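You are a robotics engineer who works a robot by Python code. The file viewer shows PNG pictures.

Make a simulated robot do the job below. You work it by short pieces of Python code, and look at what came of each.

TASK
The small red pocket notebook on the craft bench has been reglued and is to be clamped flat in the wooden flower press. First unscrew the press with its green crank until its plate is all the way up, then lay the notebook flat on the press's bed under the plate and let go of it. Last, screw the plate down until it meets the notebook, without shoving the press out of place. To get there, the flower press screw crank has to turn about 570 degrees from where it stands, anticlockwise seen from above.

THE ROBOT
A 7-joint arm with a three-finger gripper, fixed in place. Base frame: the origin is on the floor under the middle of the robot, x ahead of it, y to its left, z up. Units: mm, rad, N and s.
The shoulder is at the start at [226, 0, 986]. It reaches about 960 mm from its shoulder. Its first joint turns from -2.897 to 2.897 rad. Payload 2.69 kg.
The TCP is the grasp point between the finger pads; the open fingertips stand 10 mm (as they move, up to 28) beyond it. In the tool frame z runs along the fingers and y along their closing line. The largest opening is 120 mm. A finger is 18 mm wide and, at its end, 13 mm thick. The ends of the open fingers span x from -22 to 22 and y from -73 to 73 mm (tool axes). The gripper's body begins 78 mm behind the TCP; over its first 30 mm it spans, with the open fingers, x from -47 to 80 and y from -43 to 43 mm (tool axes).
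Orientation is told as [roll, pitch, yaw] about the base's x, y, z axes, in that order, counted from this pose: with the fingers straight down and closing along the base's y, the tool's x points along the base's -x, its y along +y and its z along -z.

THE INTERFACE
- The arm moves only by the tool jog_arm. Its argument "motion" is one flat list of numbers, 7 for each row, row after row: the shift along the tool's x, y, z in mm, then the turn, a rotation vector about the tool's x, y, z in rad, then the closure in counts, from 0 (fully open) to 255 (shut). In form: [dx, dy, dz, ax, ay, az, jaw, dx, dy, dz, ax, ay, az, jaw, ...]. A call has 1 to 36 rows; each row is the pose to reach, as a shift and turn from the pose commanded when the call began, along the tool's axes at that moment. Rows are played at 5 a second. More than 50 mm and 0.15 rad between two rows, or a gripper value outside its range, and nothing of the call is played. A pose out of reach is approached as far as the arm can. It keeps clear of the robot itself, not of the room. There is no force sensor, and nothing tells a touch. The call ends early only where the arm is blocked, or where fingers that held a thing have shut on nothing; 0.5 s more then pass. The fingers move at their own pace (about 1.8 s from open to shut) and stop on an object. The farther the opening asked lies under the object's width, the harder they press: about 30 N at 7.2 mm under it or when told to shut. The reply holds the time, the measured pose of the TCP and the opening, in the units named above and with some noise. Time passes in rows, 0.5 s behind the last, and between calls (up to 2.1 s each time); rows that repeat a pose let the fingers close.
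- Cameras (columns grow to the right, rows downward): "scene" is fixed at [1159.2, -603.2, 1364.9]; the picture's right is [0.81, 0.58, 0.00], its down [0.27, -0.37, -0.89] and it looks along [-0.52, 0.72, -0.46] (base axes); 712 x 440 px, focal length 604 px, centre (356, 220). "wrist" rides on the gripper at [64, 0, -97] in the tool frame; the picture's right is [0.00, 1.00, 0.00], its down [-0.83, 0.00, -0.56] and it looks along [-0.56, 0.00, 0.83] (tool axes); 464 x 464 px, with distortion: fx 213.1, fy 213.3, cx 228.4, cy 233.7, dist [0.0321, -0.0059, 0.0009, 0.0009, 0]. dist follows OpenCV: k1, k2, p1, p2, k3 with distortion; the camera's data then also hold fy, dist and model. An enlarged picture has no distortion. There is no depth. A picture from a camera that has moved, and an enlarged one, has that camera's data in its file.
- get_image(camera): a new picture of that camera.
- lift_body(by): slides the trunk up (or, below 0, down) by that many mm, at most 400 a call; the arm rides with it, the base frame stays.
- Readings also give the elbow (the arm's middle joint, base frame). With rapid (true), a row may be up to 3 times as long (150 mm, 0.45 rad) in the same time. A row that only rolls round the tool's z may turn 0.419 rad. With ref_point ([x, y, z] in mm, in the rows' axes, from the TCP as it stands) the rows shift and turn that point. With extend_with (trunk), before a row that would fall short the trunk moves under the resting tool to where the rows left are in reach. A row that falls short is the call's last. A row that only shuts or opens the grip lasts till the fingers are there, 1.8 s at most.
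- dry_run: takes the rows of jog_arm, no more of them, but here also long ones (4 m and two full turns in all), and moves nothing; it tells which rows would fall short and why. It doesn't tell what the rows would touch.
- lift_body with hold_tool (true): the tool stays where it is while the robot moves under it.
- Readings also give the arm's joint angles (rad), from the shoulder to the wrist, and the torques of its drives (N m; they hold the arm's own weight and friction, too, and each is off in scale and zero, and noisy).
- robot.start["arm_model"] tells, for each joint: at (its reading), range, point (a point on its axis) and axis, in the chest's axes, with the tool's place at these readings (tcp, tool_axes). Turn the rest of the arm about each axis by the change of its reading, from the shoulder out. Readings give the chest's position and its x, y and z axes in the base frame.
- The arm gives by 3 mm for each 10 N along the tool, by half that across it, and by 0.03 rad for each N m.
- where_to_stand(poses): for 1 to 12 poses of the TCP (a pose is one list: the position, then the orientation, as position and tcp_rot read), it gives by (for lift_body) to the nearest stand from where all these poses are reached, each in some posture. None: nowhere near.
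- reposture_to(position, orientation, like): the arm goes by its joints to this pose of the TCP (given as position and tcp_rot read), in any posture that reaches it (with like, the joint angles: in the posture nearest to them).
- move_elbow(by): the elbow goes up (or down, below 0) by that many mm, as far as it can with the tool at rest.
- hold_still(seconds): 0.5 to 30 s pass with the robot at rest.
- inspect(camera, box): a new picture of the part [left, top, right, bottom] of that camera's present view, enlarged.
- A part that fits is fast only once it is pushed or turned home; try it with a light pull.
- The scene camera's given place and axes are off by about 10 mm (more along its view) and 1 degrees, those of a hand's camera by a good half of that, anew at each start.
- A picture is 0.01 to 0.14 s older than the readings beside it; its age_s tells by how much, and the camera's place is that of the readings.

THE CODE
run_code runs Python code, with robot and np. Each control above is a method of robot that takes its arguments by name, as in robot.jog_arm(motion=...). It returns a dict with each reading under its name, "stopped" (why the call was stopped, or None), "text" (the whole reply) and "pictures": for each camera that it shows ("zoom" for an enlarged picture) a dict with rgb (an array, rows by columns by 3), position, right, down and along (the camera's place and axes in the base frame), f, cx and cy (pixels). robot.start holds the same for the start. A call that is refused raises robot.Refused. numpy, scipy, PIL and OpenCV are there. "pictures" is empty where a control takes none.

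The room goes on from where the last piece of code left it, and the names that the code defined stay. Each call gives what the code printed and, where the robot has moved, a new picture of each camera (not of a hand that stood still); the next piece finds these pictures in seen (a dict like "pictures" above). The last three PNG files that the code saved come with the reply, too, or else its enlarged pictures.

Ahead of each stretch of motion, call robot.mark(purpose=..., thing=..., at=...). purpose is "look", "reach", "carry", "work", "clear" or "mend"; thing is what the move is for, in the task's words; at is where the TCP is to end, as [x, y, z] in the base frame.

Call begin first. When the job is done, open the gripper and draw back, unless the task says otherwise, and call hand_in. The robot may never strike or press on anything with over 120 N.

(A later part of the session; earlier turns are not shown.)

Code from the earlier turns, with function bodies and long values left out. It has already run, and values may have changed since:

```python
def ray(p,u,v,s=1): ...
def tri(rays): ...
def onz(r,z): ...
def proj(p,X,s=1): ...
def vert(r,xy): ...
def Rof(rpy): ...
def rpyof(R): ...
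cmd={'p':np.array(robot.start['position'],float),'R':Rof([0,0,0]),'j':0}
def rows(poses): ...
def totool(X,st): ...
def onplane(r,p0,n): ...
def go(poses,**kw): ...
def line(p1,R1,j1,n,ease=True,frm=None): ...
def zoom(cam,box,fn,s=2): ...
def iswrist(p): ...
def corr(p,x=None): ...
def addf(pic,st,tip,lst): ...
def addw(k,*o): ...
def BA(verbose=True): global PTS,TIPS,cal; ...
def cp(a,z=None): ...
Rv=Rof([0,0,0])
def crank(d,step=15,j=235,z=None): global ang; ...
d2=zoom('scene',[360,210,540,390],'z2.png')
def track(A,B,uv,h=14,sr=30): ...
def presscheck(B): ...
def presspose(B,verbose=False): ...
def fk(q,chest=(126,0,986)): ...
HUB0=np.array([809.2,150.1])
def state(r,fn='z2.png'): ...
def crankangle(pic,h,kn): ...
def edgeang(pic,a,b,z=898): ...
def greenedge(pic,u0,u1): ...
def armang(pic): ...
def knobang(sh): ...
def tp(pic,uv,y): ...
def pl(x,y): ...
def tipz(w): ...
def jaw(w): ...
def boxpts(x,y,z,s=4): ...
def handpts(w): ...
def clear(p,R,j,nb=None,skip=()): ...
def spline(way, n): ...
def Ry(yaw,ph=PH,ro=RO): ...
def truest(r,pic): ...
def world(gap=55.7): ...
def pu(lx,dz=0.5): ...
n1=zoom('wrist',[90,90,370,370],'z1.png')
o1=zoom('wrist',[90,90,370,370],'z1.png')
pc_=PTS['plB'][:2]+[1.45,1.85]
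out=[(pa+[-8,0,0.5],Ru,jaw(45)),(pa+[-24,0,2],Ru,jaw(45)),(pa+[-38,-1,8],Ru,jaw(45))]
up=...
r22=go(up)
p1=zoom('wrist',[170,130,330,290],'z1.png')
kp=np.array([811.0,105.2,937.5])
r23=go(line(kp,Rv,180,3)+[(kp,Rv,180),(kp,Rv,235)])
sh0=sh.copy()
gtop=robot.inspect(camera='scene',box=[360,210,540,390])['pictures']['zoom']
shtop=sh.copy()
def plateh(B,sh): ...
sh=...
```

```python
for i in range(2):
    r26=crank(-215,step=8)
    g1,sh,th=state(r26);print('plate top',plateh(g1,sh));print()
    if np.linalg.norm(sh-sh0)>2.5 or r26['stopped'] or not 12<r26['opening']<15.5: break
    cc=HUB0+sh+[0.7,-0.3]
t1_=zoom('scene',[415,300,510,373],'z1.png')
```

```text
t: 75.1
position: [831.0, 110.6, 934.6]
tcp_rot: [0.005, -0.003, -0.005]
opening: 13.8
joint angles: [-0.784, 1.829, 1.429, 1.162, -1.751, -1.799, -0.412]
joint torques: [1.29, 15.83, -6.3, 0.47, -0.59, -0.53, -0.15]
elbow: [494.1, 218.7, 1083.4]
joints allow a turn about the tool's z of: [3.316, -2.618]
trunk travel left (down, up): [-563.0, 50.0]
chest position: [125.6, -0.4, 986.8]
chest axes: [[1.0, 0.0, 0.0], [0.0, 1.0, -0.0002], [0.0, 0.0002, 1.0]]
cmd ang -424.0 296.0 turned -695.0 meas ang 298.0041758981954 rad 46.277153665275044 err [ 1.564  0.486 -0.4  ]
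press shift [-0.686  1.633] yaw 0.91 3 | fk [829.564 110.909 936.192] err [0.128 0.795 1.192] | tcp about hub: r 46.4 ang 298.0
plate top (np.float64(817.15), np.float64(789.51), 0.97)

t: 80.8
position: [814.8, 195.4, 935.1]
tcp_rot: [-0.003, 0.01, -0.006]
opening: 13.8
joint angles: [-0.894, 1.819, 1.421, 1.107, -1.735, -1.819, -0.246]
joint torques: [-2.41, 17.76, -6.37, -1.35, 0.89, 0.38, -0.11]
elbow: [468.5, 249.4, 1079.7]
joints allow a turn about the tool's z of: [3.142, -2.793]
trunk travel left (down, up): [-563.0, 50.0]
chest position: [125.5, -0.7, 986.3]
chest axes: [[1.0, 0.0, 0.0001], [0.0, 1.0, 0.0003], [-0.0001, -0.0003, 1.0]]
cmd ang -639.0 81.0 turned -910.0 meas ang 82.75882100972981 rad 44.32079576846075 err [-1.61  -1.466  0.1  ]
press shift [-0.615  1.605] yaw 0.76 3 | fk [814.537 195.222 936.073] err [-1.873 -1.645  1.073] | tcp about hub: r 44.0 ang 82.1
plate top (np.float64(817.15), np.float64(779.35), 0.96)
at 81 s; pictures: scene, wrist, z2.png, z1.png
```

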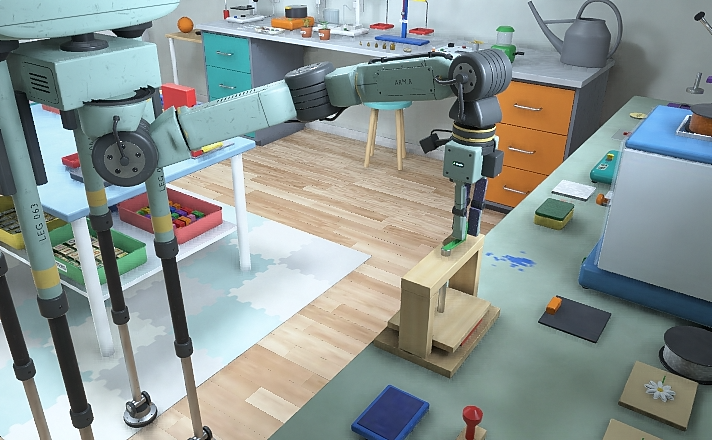

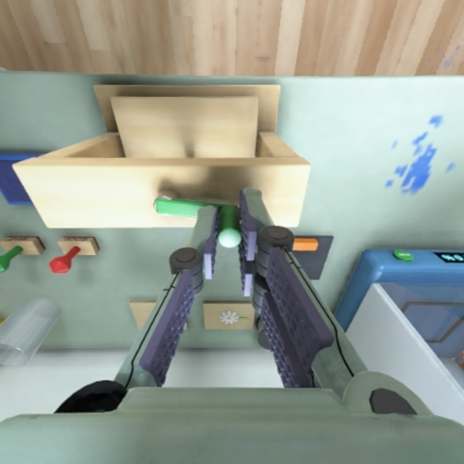

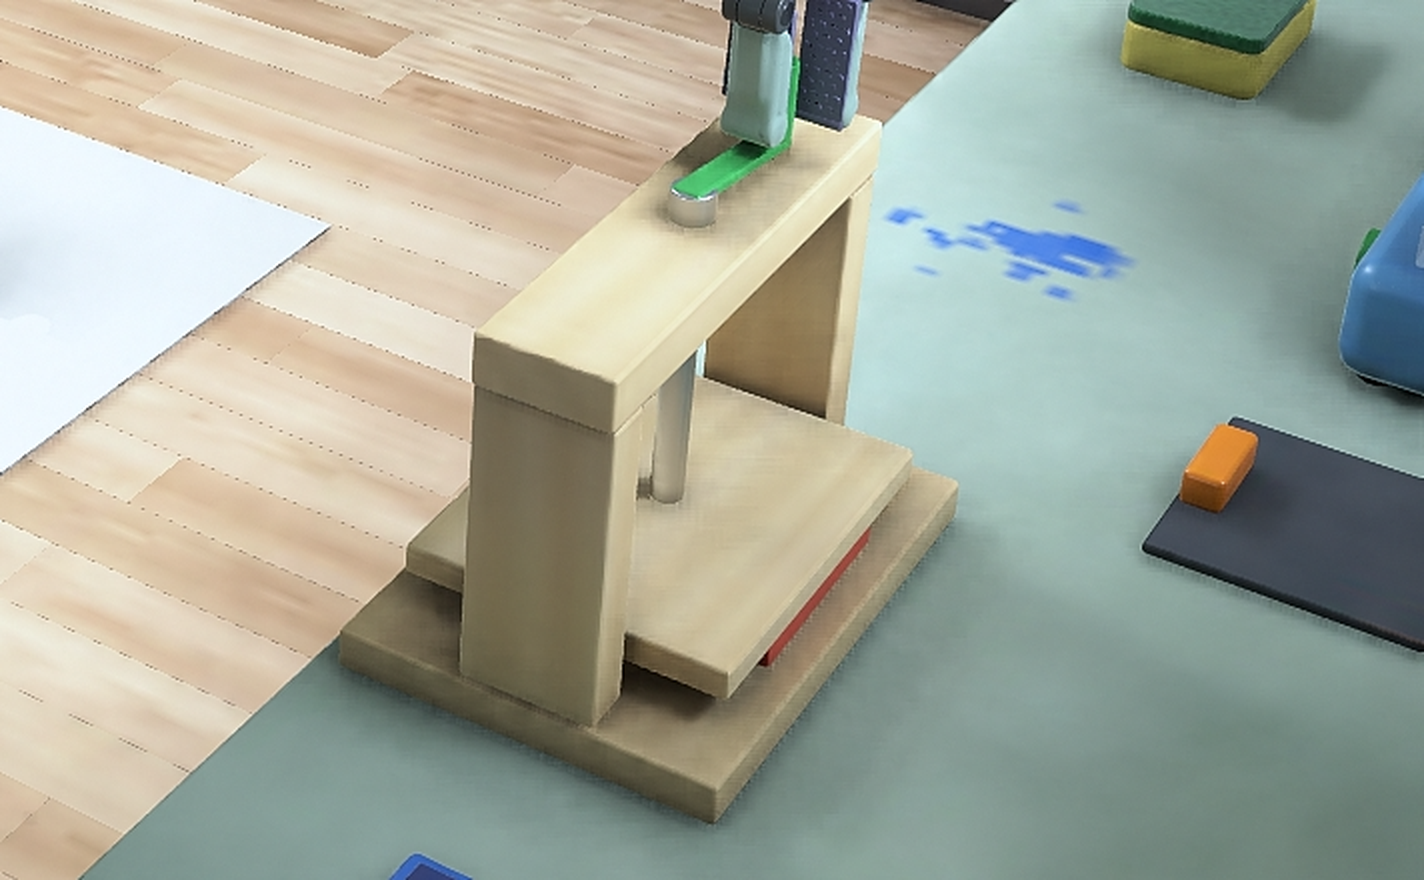

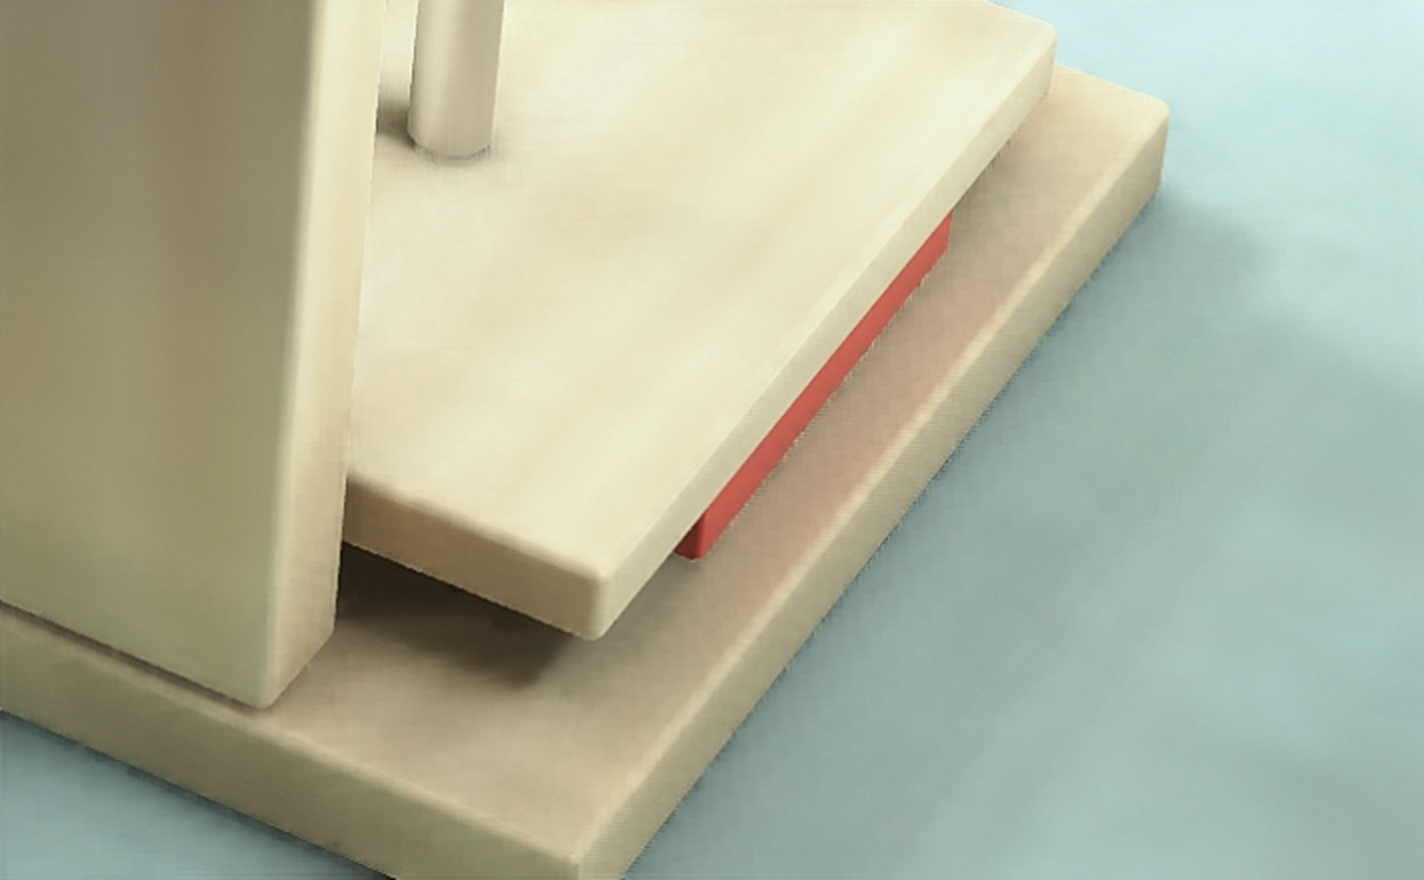

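```python
u1=zoom('scene',[368,295,508,382],'z1.png',3)
```

```text
at 81 s; pictures: none, as the robot has not moved
```

```python
u1=zoom('scene',[368,295,508,382],'u1.png',2)
u2=zoom('wrist',[80,70,300,190],'u2.png',2)
```

```text
at 81 s; pictures: u1.png, u2.png
```

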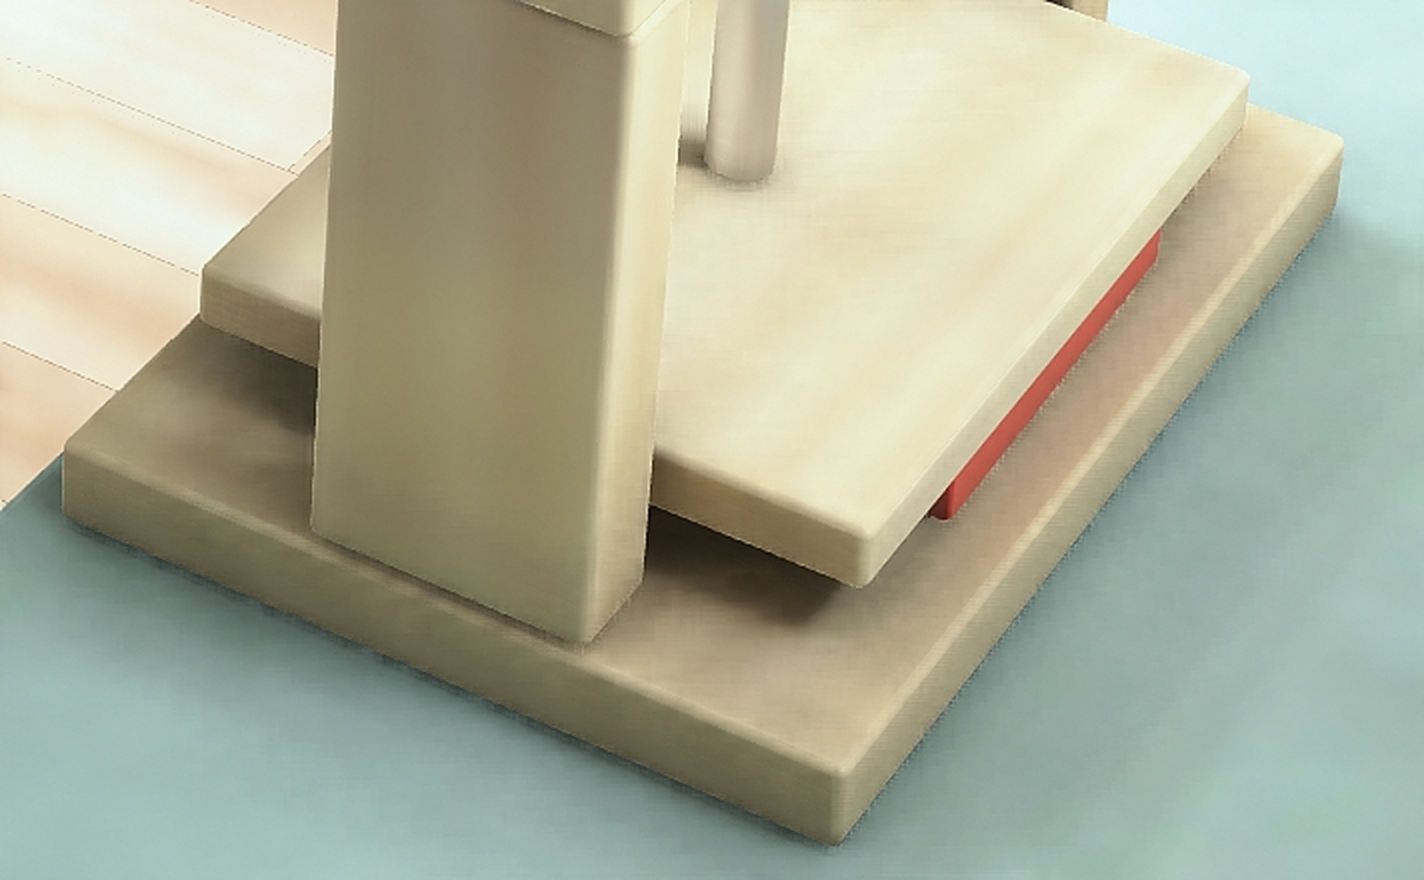

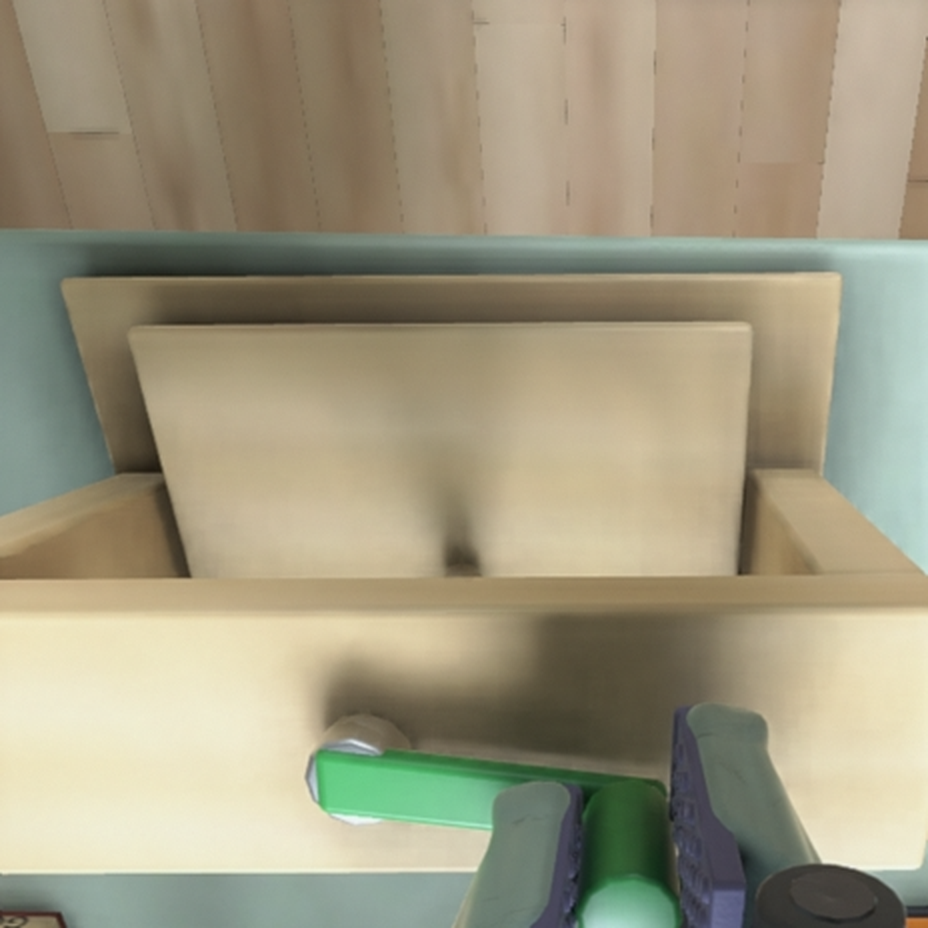

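```python
q=corr(u1)
cb=(onz(ray(q,63,448,2),754.9)+onz(ray(q,1345,139,2),754.9))/2
for z in np.arange(776,781,0.5):
    c=(onz(ray(q,201,268,2),z)+onz(ray(q,1251,75,2),z))/2;print(z,(c-cb)[:2],(onz(ray(q,741,164,2),z)-cb)[:2])
X=onz(ray(q,867,533,2),778.5);print(vert(ray(q,861,589,2),X))
X=onz(ray(q,841,771,2),754.9);print(vert(ray(q,835,847,2),X))
```

```text
776.0 [-1.974  4.018] [-2.427  5.442]
776.5 [-1.681  3.378] [-2.134  4.801]
777.0 [-1.388  2.738] [-1.84   4.159]
777.5 [-1.095  2.097] [-1.547  3.518]
778.0 [-0.802  1.457] [-1.254  2.876]
778.5 [-0.509  0.817] [-0.96   2.235]
779.0 [-0.216  0.176] [-0.667  1.593]
779.5 [ 0.077 -0.464] [-0.373  0.952]
780.0 [ 0.37  -1.104] [-0.08  0.31]
780.5 [ 0.663 -1.745] [ 0.213 -0.331]
[869.534  79.506 767.64 ]
[880.385  54.466 740.064]
at 81 s; pictures: none, as the robot has not moved
```

```python
ZC=934.0
r27=crank(-56,step=7)
g1,sh,th=state(r27);print('plate top',plateh(g1,sh));a_prev=knobang(sh)[0];print(a_prev);sh1=sh.copy();th1=th
if np.linalg.norm(sh-[-0.62,1.6])<0.8:
  for i in range(7):
    r28=crank(-5,step=2.5)
    g1,sh,th=state(r28);a_now=knobang(sh)[0];da=(a_prev-a_now+180)%360-180
    print('plate top',plateh(g1,sh),'ARM',a_now,da);print()
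    if da<2.5 or np.linalg.norm(sh-sh1)>0.7: break
    a_prev=a_now
t2_=zoom('scene',[415,300,510,373],'t2.png')
```

```text
t: 82.6
position: [849.9, 174.0, 935.2]
tcp_rot: [0.005, 0.006, -0.003]
opening: 13.8
joint angles: [-0.752, 1.815, 1.44, 0.937, -1.691, -1.827, -0.213]
joint torques: [3.08, 17.05, -6.44, 1.73, -0.8, 0.51, -0.09]
elbow: [503.5, 210.7, 1079.2]
joints allow a turn about the tool's z of: [3.142, -2.793]
trunk travel left (down, up): [-563.0, 50.0]
chest position: [125.4, -0.4, 986.3]
chest axes: [[1.0, 0.0001, 0.0003], [-0.0001, 1.0, -0.0002], [-0.0003, 0.0002, 1.0]]
cmd ang -695.0 25.0 turned -966.0 meas ang 29.088384316257844 rad 46.47718278300295 err [-1.075  3.155  1.2  ]
press shift [ 23.178 -15.15 ] yaw -5.91 2 | fk [849.057 172.66  934.913] err [-1.918  1.815  0.913] | tcp about hub: r 42.0 ang 66.0
plate top (np.float64(817.15), np.float64(781.01), 0.85)
65.71868323143715
at 83 s; pictures: scene, wrist, z2.png, t2.png
```

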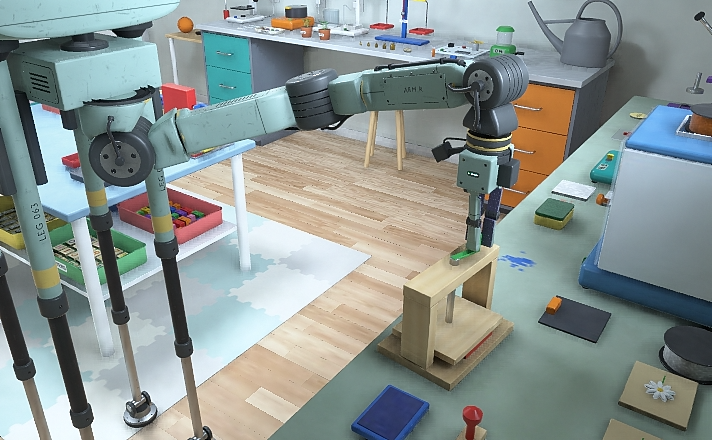

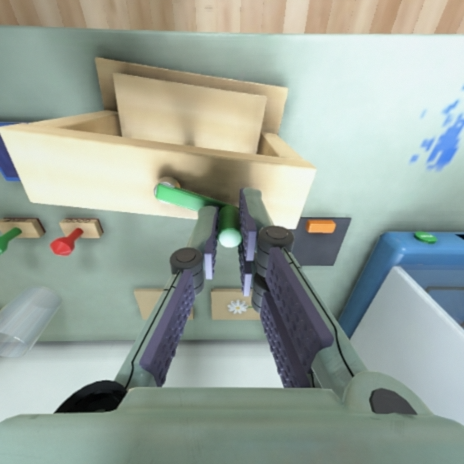

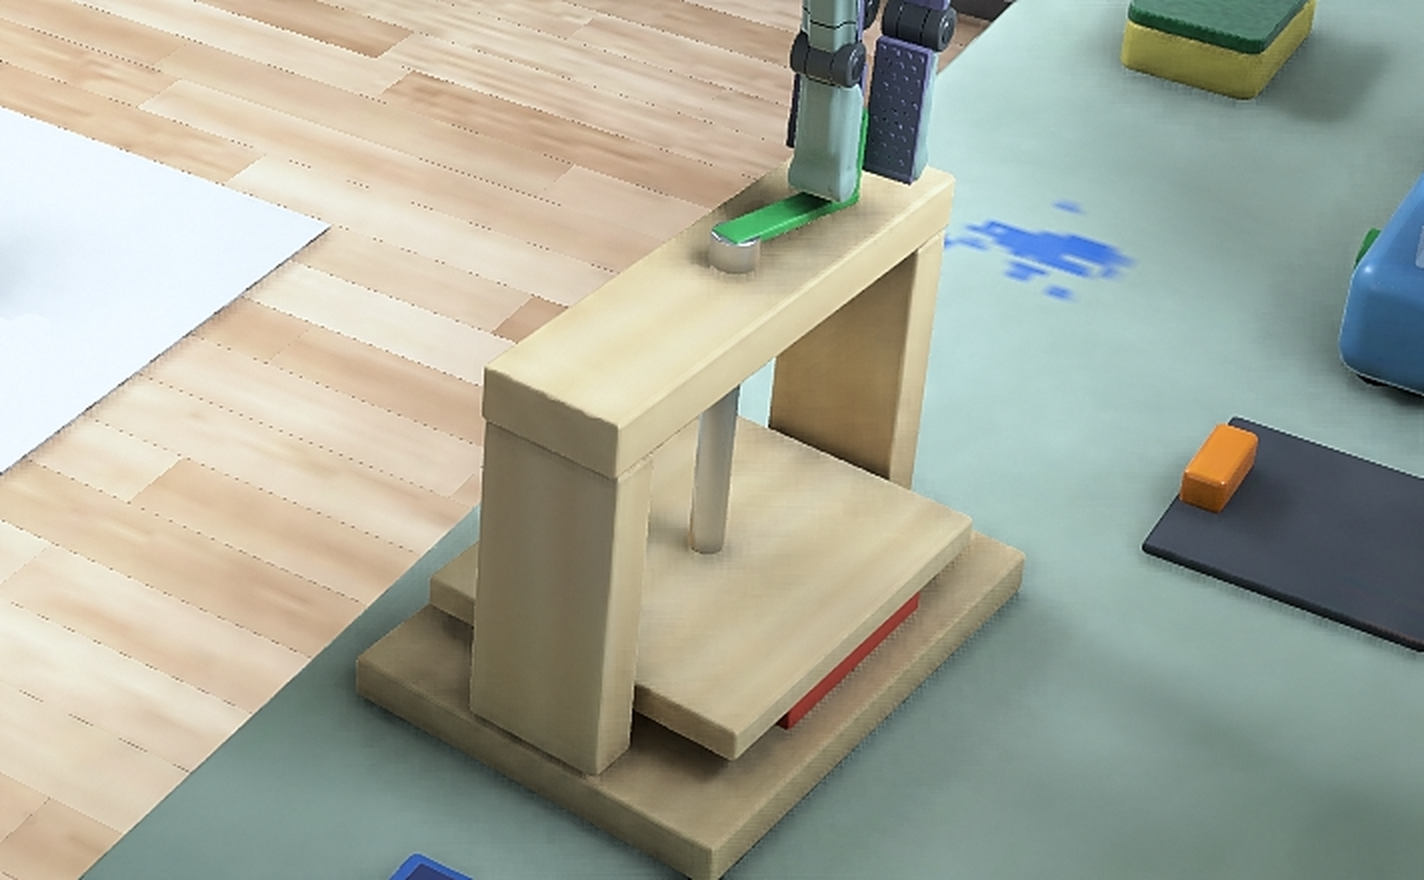

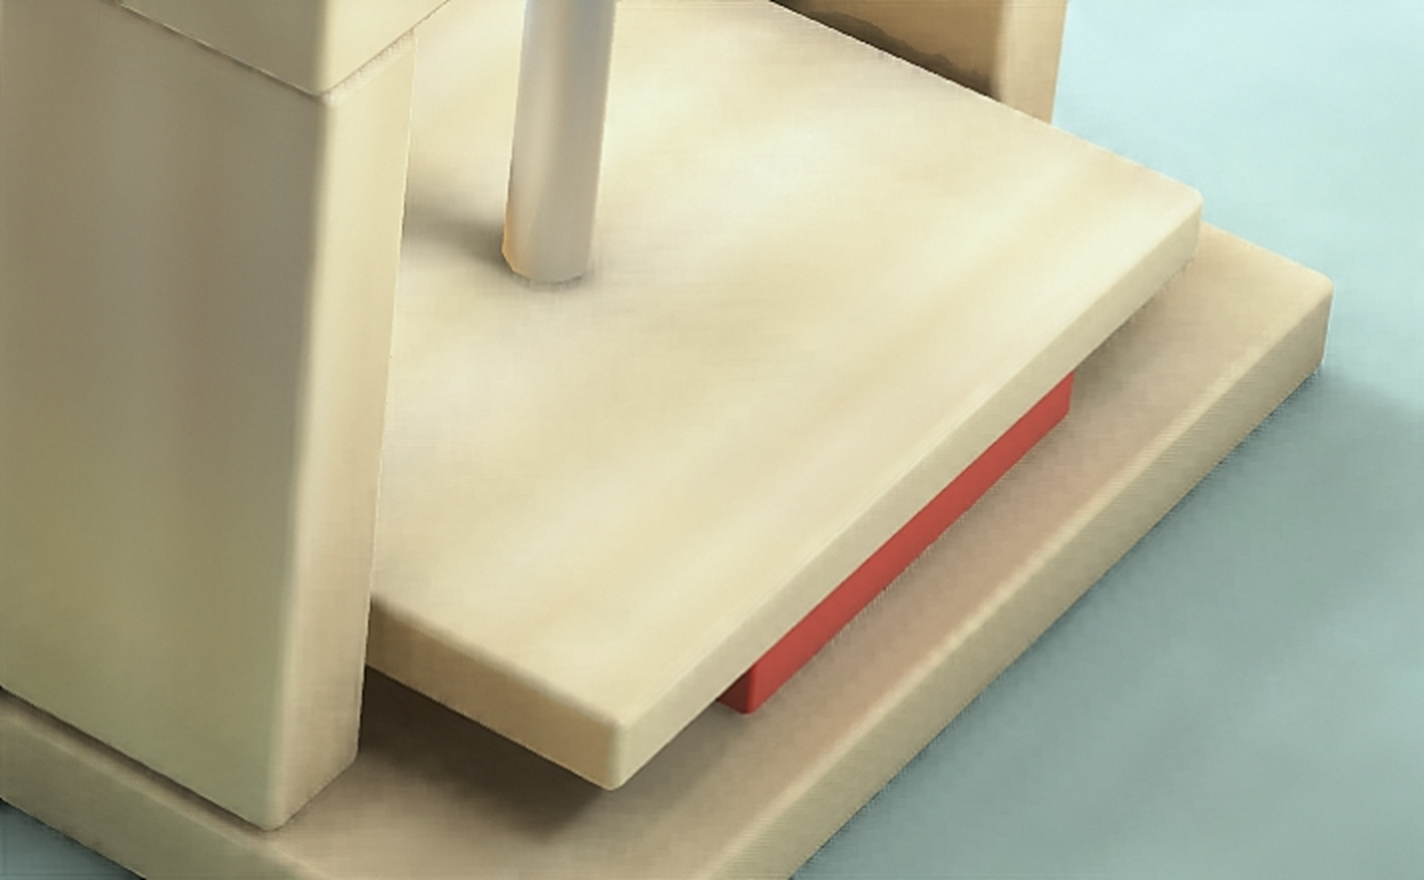

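```python
v1=zoom('scene',[372,305,520,396],'v1.png',2)
v2=zoom('wrist',[0,30,330,360],'v2.png',2)
v3=zoom('scene',[450,322,510,368],'v3.png',2)
q=corr(o1)
for uv in [(682,349),(350,416)]: print('nb top rear',onplane(ray(q,*uv,2),[757.5,151,0],np.array([1,0.0175,0])))
for uv in [(700,303),(230,396)]: print('bed top',onplane(ray(q,*uv,2),[741.3,151,0],np.array([1,0.0175,0])))
for uv in [(860,543),(400,614)]: print('plate bottom',onplane(ray(q,*uv,2),[751.3,151,0],np.array([1,0.0175,0])))
for uv in [(697,400),(400,452)]: print('plate bottom far',onplane(ray(q,*uv,2),[869.8,151,0],np.array([1,0.0175,0])))
q=corr(n1)
for uv in [(623,271),(311,336),(700,256),(200,358)]: print('nb underside at bed edge / bed',onplane(ray(q,*uv,2),[741.3,151,0],np.array([1,0.0175,0])))
for uv in [(663,290),(268,366),(668,338),(350,405)]: print('nb rear',onplane(ray(q,*uv,2),[703.3,151,0],np.array([1,0.0175,0])))
```

```text
nb top rear [756.749 193.908 765.955]
nb top rear [757.9   128.156 766.785]
bed top [740.557 193.432 755.251]
bed top [741.984 111.932 755.463]
plate bottom [750.037 223.144 809.806]
plate bottom [751.682 129.178 809.373]
plate bottom far [868.497 225.436 810.747]
plate bottom far [870.39  117.274 809.988]
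nb underside at bed edge / bed [740.564 193.035 755.59 ]
nb underside at bed edge / bed [741.985 111.847 755.892]
nb underside at bed edge / bed [740.234 211.927 755.766]
nb underside at bed edge / bed [742.522  81.161 755.72 ]
nb rear [702.557 193.485 756.626]
nb rear [704.002 110.874 755.964]
nb rear [702.557 193.484 766.336]
nb rear [703.74  125.831 767.497]
at 83 s; pictures: v1.png, v2.png, v3.png
```

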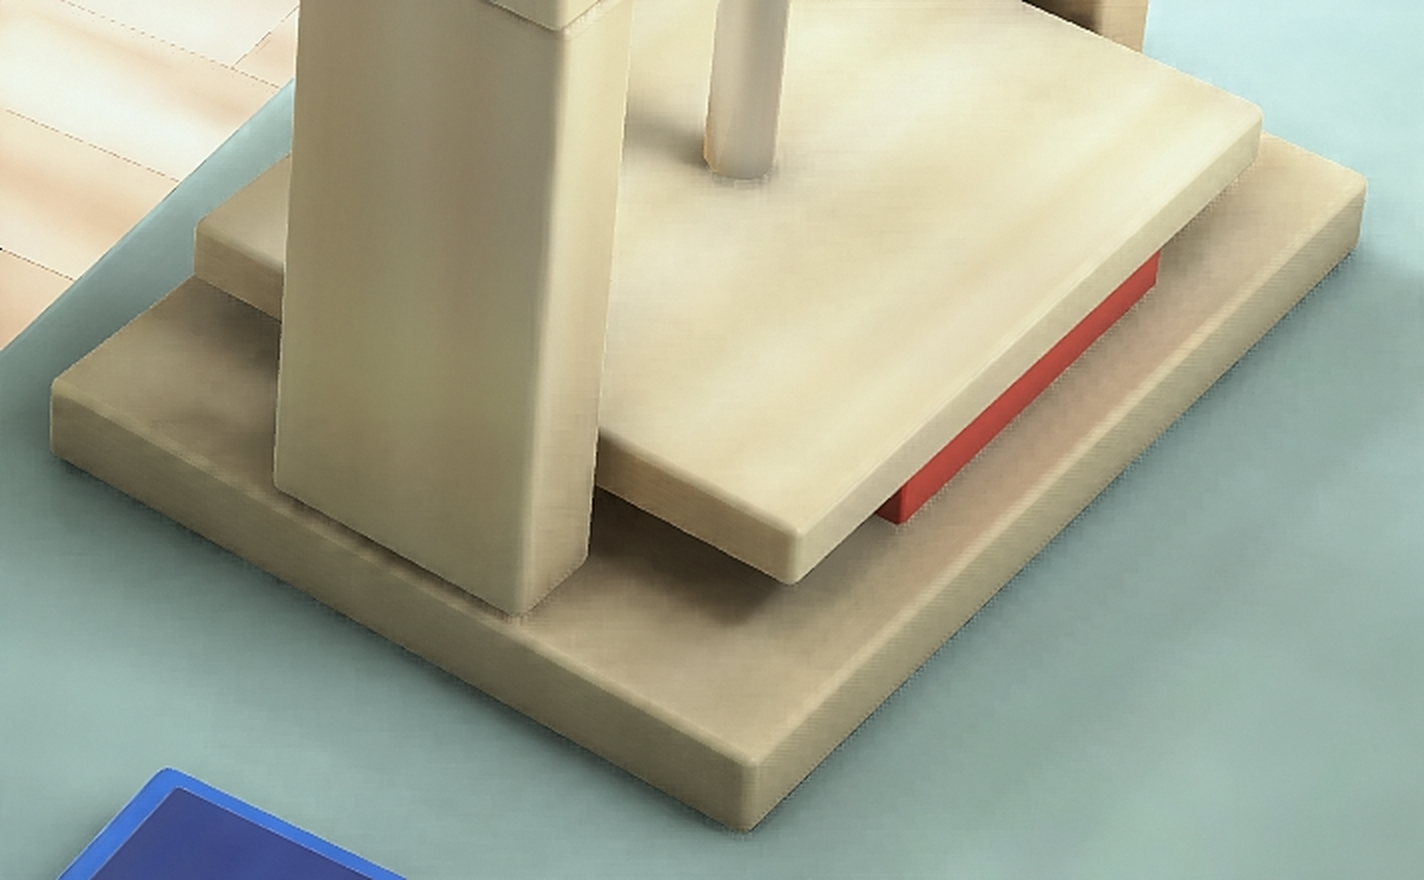

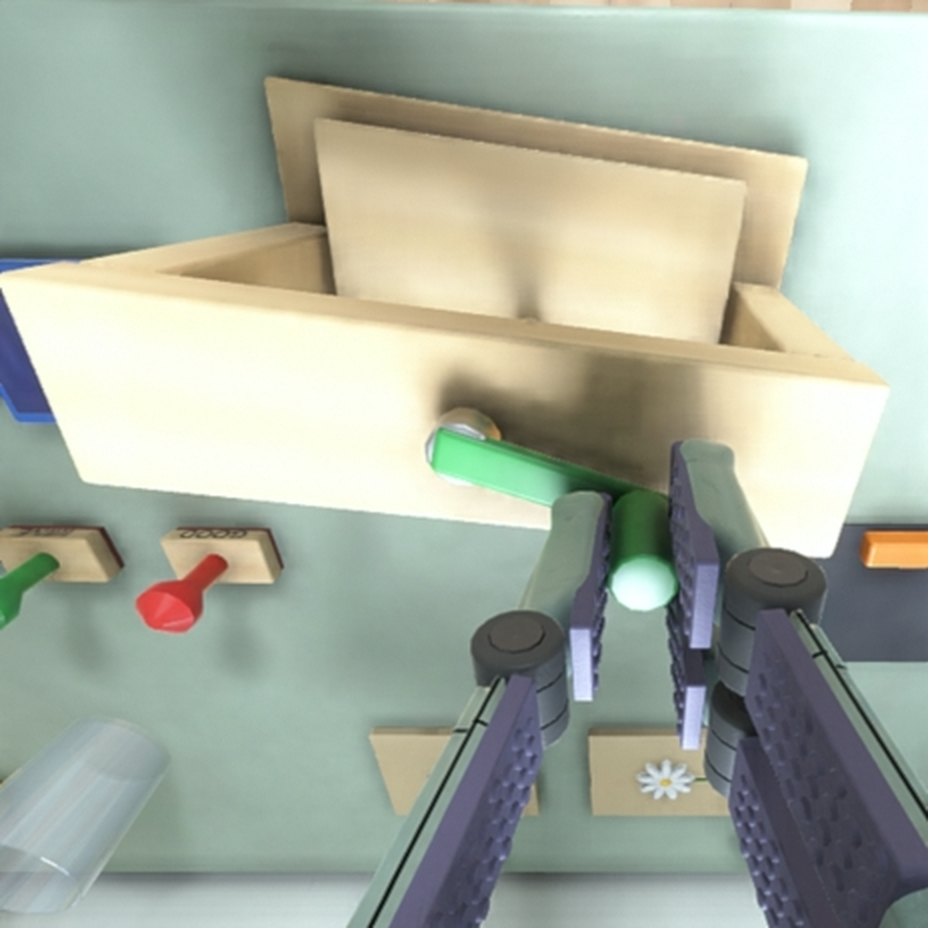

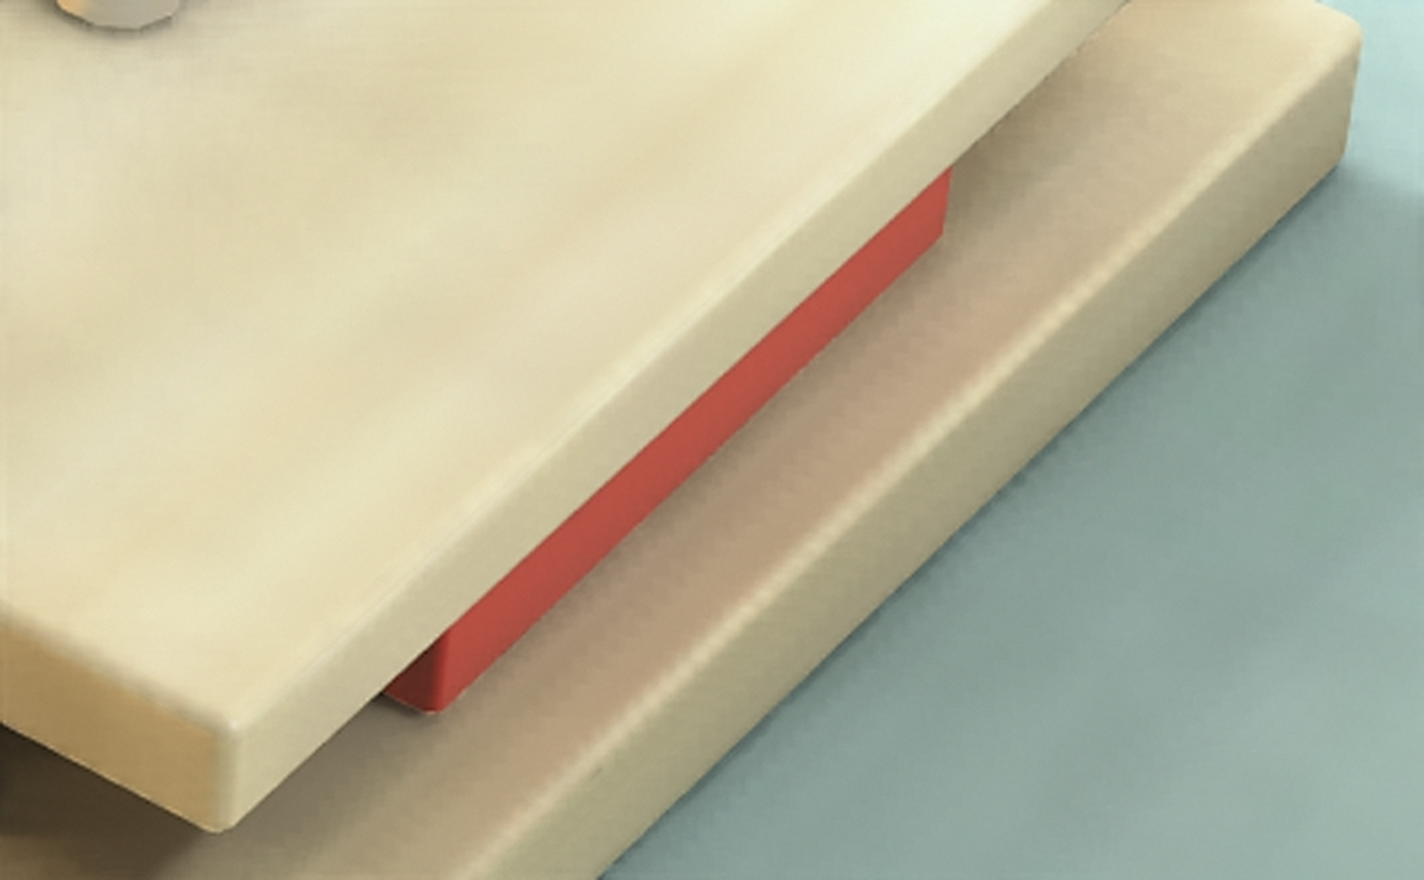

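```python
def bedpose(pic,A,B,D,s=2):
    q=corr(pic);a,b,d=[onz(ray(q,*uv,s),754.9)[:2] for uv in (A,B,D)];c=(a+d)/2;v=d-a
    return c,np.degrees(np.arctan2(v[1],v[0]))
c_0,y_0=bedpose(d2,(336,634),(709,792),(962,489));print(c_0,y_0)
c_,y_=bedpose(u1,(63,448),(841,771),(1345,139));print(c_-c_0,y_-y_0)
c_,y_=bedpose(v1,(50,384),(753,759),(1368,180));print(c_-c_0,y_-y_0)
crankangle(v2,(460,453),(643,583))
q=corr(v2);B=np.array([onz(ray(q,*uv,2),889.3) for uv in [(-5,273),(83,483),(889,388),(830,558)]]);v=B[2]+B[3]-B[0]-B[1];print(B.mean(0),np.degrees(np.arctan2(-v[0],v[1])))
k0=np.array([849.4,173.0]);k1=np.array([820.3,194.0]);ZL=938.0
robot.mark(purpose='mend',thing='flower press back to its place',at=[820.3,194.0,935.5])
ps=[([850.2,172,936],Rv,235),([849.8,172.6,ZL],Rv,235),([849.8,172.6,ZL],Rv,235)]+[([*(k0+(k1-k0)*t),ZL],Rv,235) for t in [0.08,0.18,0.3,0.42,0.52,0.6]]
r29=go(ps);print(np.array(r29['position'])-cmd['p'])
w1_=zoom('scene',[360,210,540,390],'w1.png',2)
w2_=zoom('wrist',[0,30,330,360],'w2.png',2)
```

```text
[810.976 148.847] 55.505939670695675
[-0.851  2.267] 0.7334425274006406
[ 23.052 -15.24 ] -6.385913420852511
knob [850.586 173.422 931.2  ] hub [835.075 131.113 901.2  ] 45.062384231400095 69.86603949236469
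[835.759 131.192 889.3  ] -6.257947588424124
t: 84.7
position: [833.1, 183.9, 936.8]
tcp_rot: [-0.002, 0.001, 0.002]
opening: 13.8
joint angles: [-0.833, 1.819, 1.431, 1.037, -1.719, -1.815, -0.241]
joint torques: [-2.56, 20.49, -6.99, -1.29, 0.58, -0.77, 0.1]
elbow: [485.9, 233.3, 1080.0]
joints allow a turn about the tool's z of: [3.142, -2.793]
trunk travel left (down, up): [-563.0, 50.0]
chest position: [126.1, -0.5, 986.7]
chest axes: [[1.0, -0.0001, -0.0007], [0.0001, 1.0, 0.0], [0.0007, 0.0, 1.0]]
[ 1.16 -1.7  -1.2 ]
at 85 s; pictures: scene, wrist, w1.png, w2.png
```

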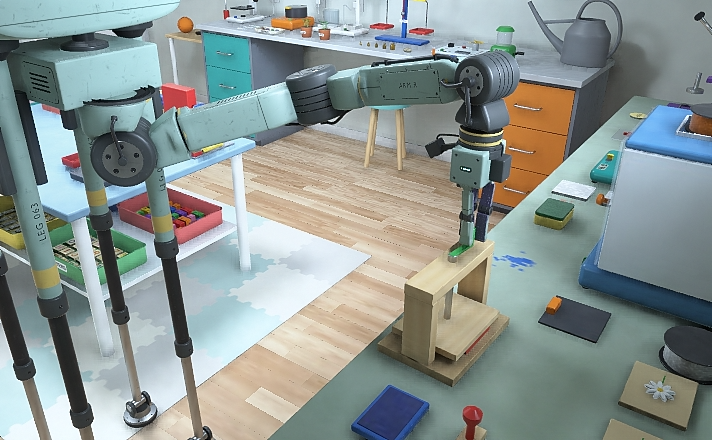

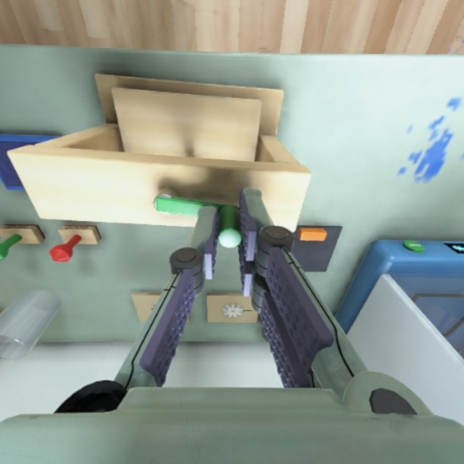

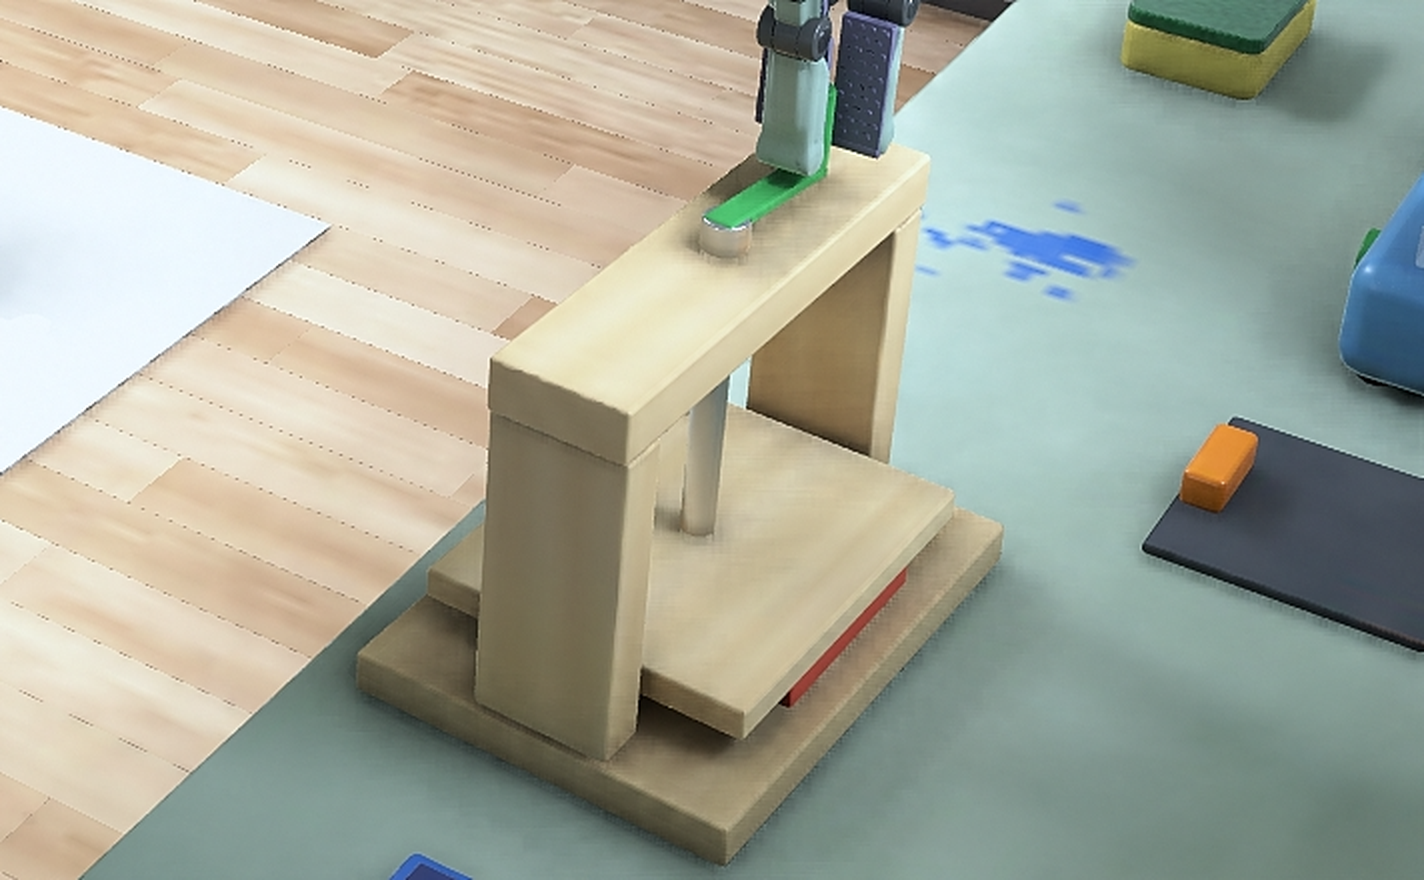

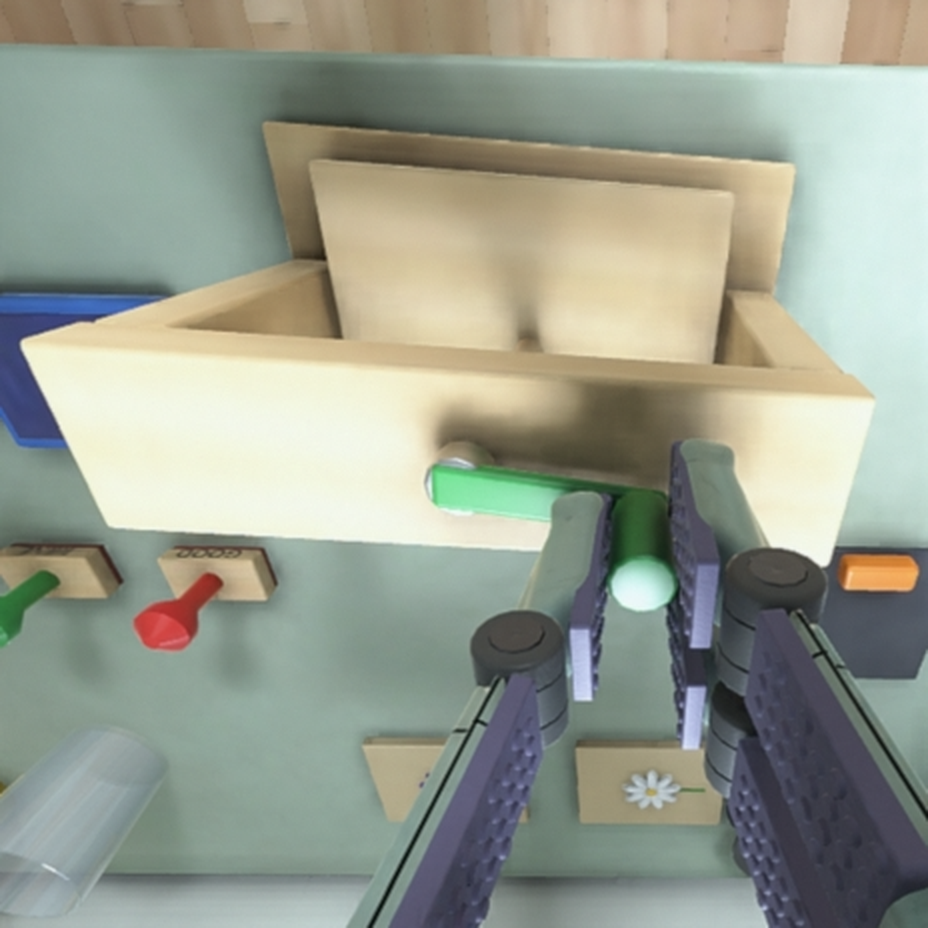

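```python
c_,y_=bedpose(w1_,(356,656),(727,829),(1004,526));print(c_-c_0,y_-y_0)
crankangle(w2_,(458,486),(642,583))
q=corr(w2_);B=np.array([onz(ray(q,*uv,2),889.3) for uv in [(19,341),(109,526),(877,399),(827,567)]]);v=B[2]+B[3]-B[0]-B[1];print(B.mean(0),np.degrees(np.arctan2(-v[0],v[1])))
rel_=80.6+2.9
k0=cmd['p'][:2].copy();a_t=np.radians(84.5);k1=np.array([808.8,150.3])+45.2*np.array([np.cos(a_t),np.sin(a_t)])+[-1.0,1.0];print(k0,k1);ZL=938.8
robot.mark(purpose='mend',thing='flower press back to its place',at=[float(k1[0]),float(k1[1]),935.5])
ps=[([*(k0+(k1-k0)*t),ZL],Rv,235) for t in [0.02,0.14,0.3,0.46,0.62,0.78,0.92,1.0]]+[([*k1,ZL],Rv,235),([*(k1+[0.3,-0.3]),937],Rv,235),([*(k1+[0.8,-0.6]),935.3],Rv,235)]
r30=go(ps);print(np.array(r30['position'])-cmd['p'])
g1,sh,th=state(r30,'w3.png');print(knobang(sh),plateh(g1,sh))
w4_=zoom('wrist',[0,30,330,360],'w4.png',2)
```

```text
[16.292 -8.977] -2.6571573679705764
knob [833.121 184.234 931.2  ] hub [826.526 140.205 901.2  ] 44.520049167950205 81.48138381486278
[826.913 140.408 889.3  ] -2.9000730110859863
[831.94 185.6 ] [812.132 196.292]
t: 86.9
position: [812.9, 194.2, 936.2]
tcp_rot: [0.0, 0.001, 0.002]
opening: 13.8
joint angles: [-0.906, 1.812, 1.407, 1.131, -1.724, -1.82, -0.265]
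joint torques: [-0.16, 17.44, -6.75, -0.5, 0.3, -0.3, 0.03]
elbow: [468.4, 254.7, 1078.5]
joints allow a turn about the tool's z of: [3.142, -2.793]
trunk travel left (down, up): [-563.0, 50.0]
chest position: [125.7, -0.6, 986.9]
chest axes: [[1.0, 0.0, -0.0001], [0.0, 1.0, 0.0001], [0.0001, -0.0001, 1.0]]
[-0.032 -1.492  0.9  ]
press shift [1.802 1.041] yaw 4.53 3 | fk [812.205 195.177 936.535] err [-0.727 -0.515  1.235] | tcp about hub: r 43.6 ang 88.0
(np.float64(88.44025408724373), np.float64(43.274304772042434)) (np.float64(817.15), np.float64(781.68), 0.94)
at 87 s; pictures: scene, wrist, w3.png, w4.png
```

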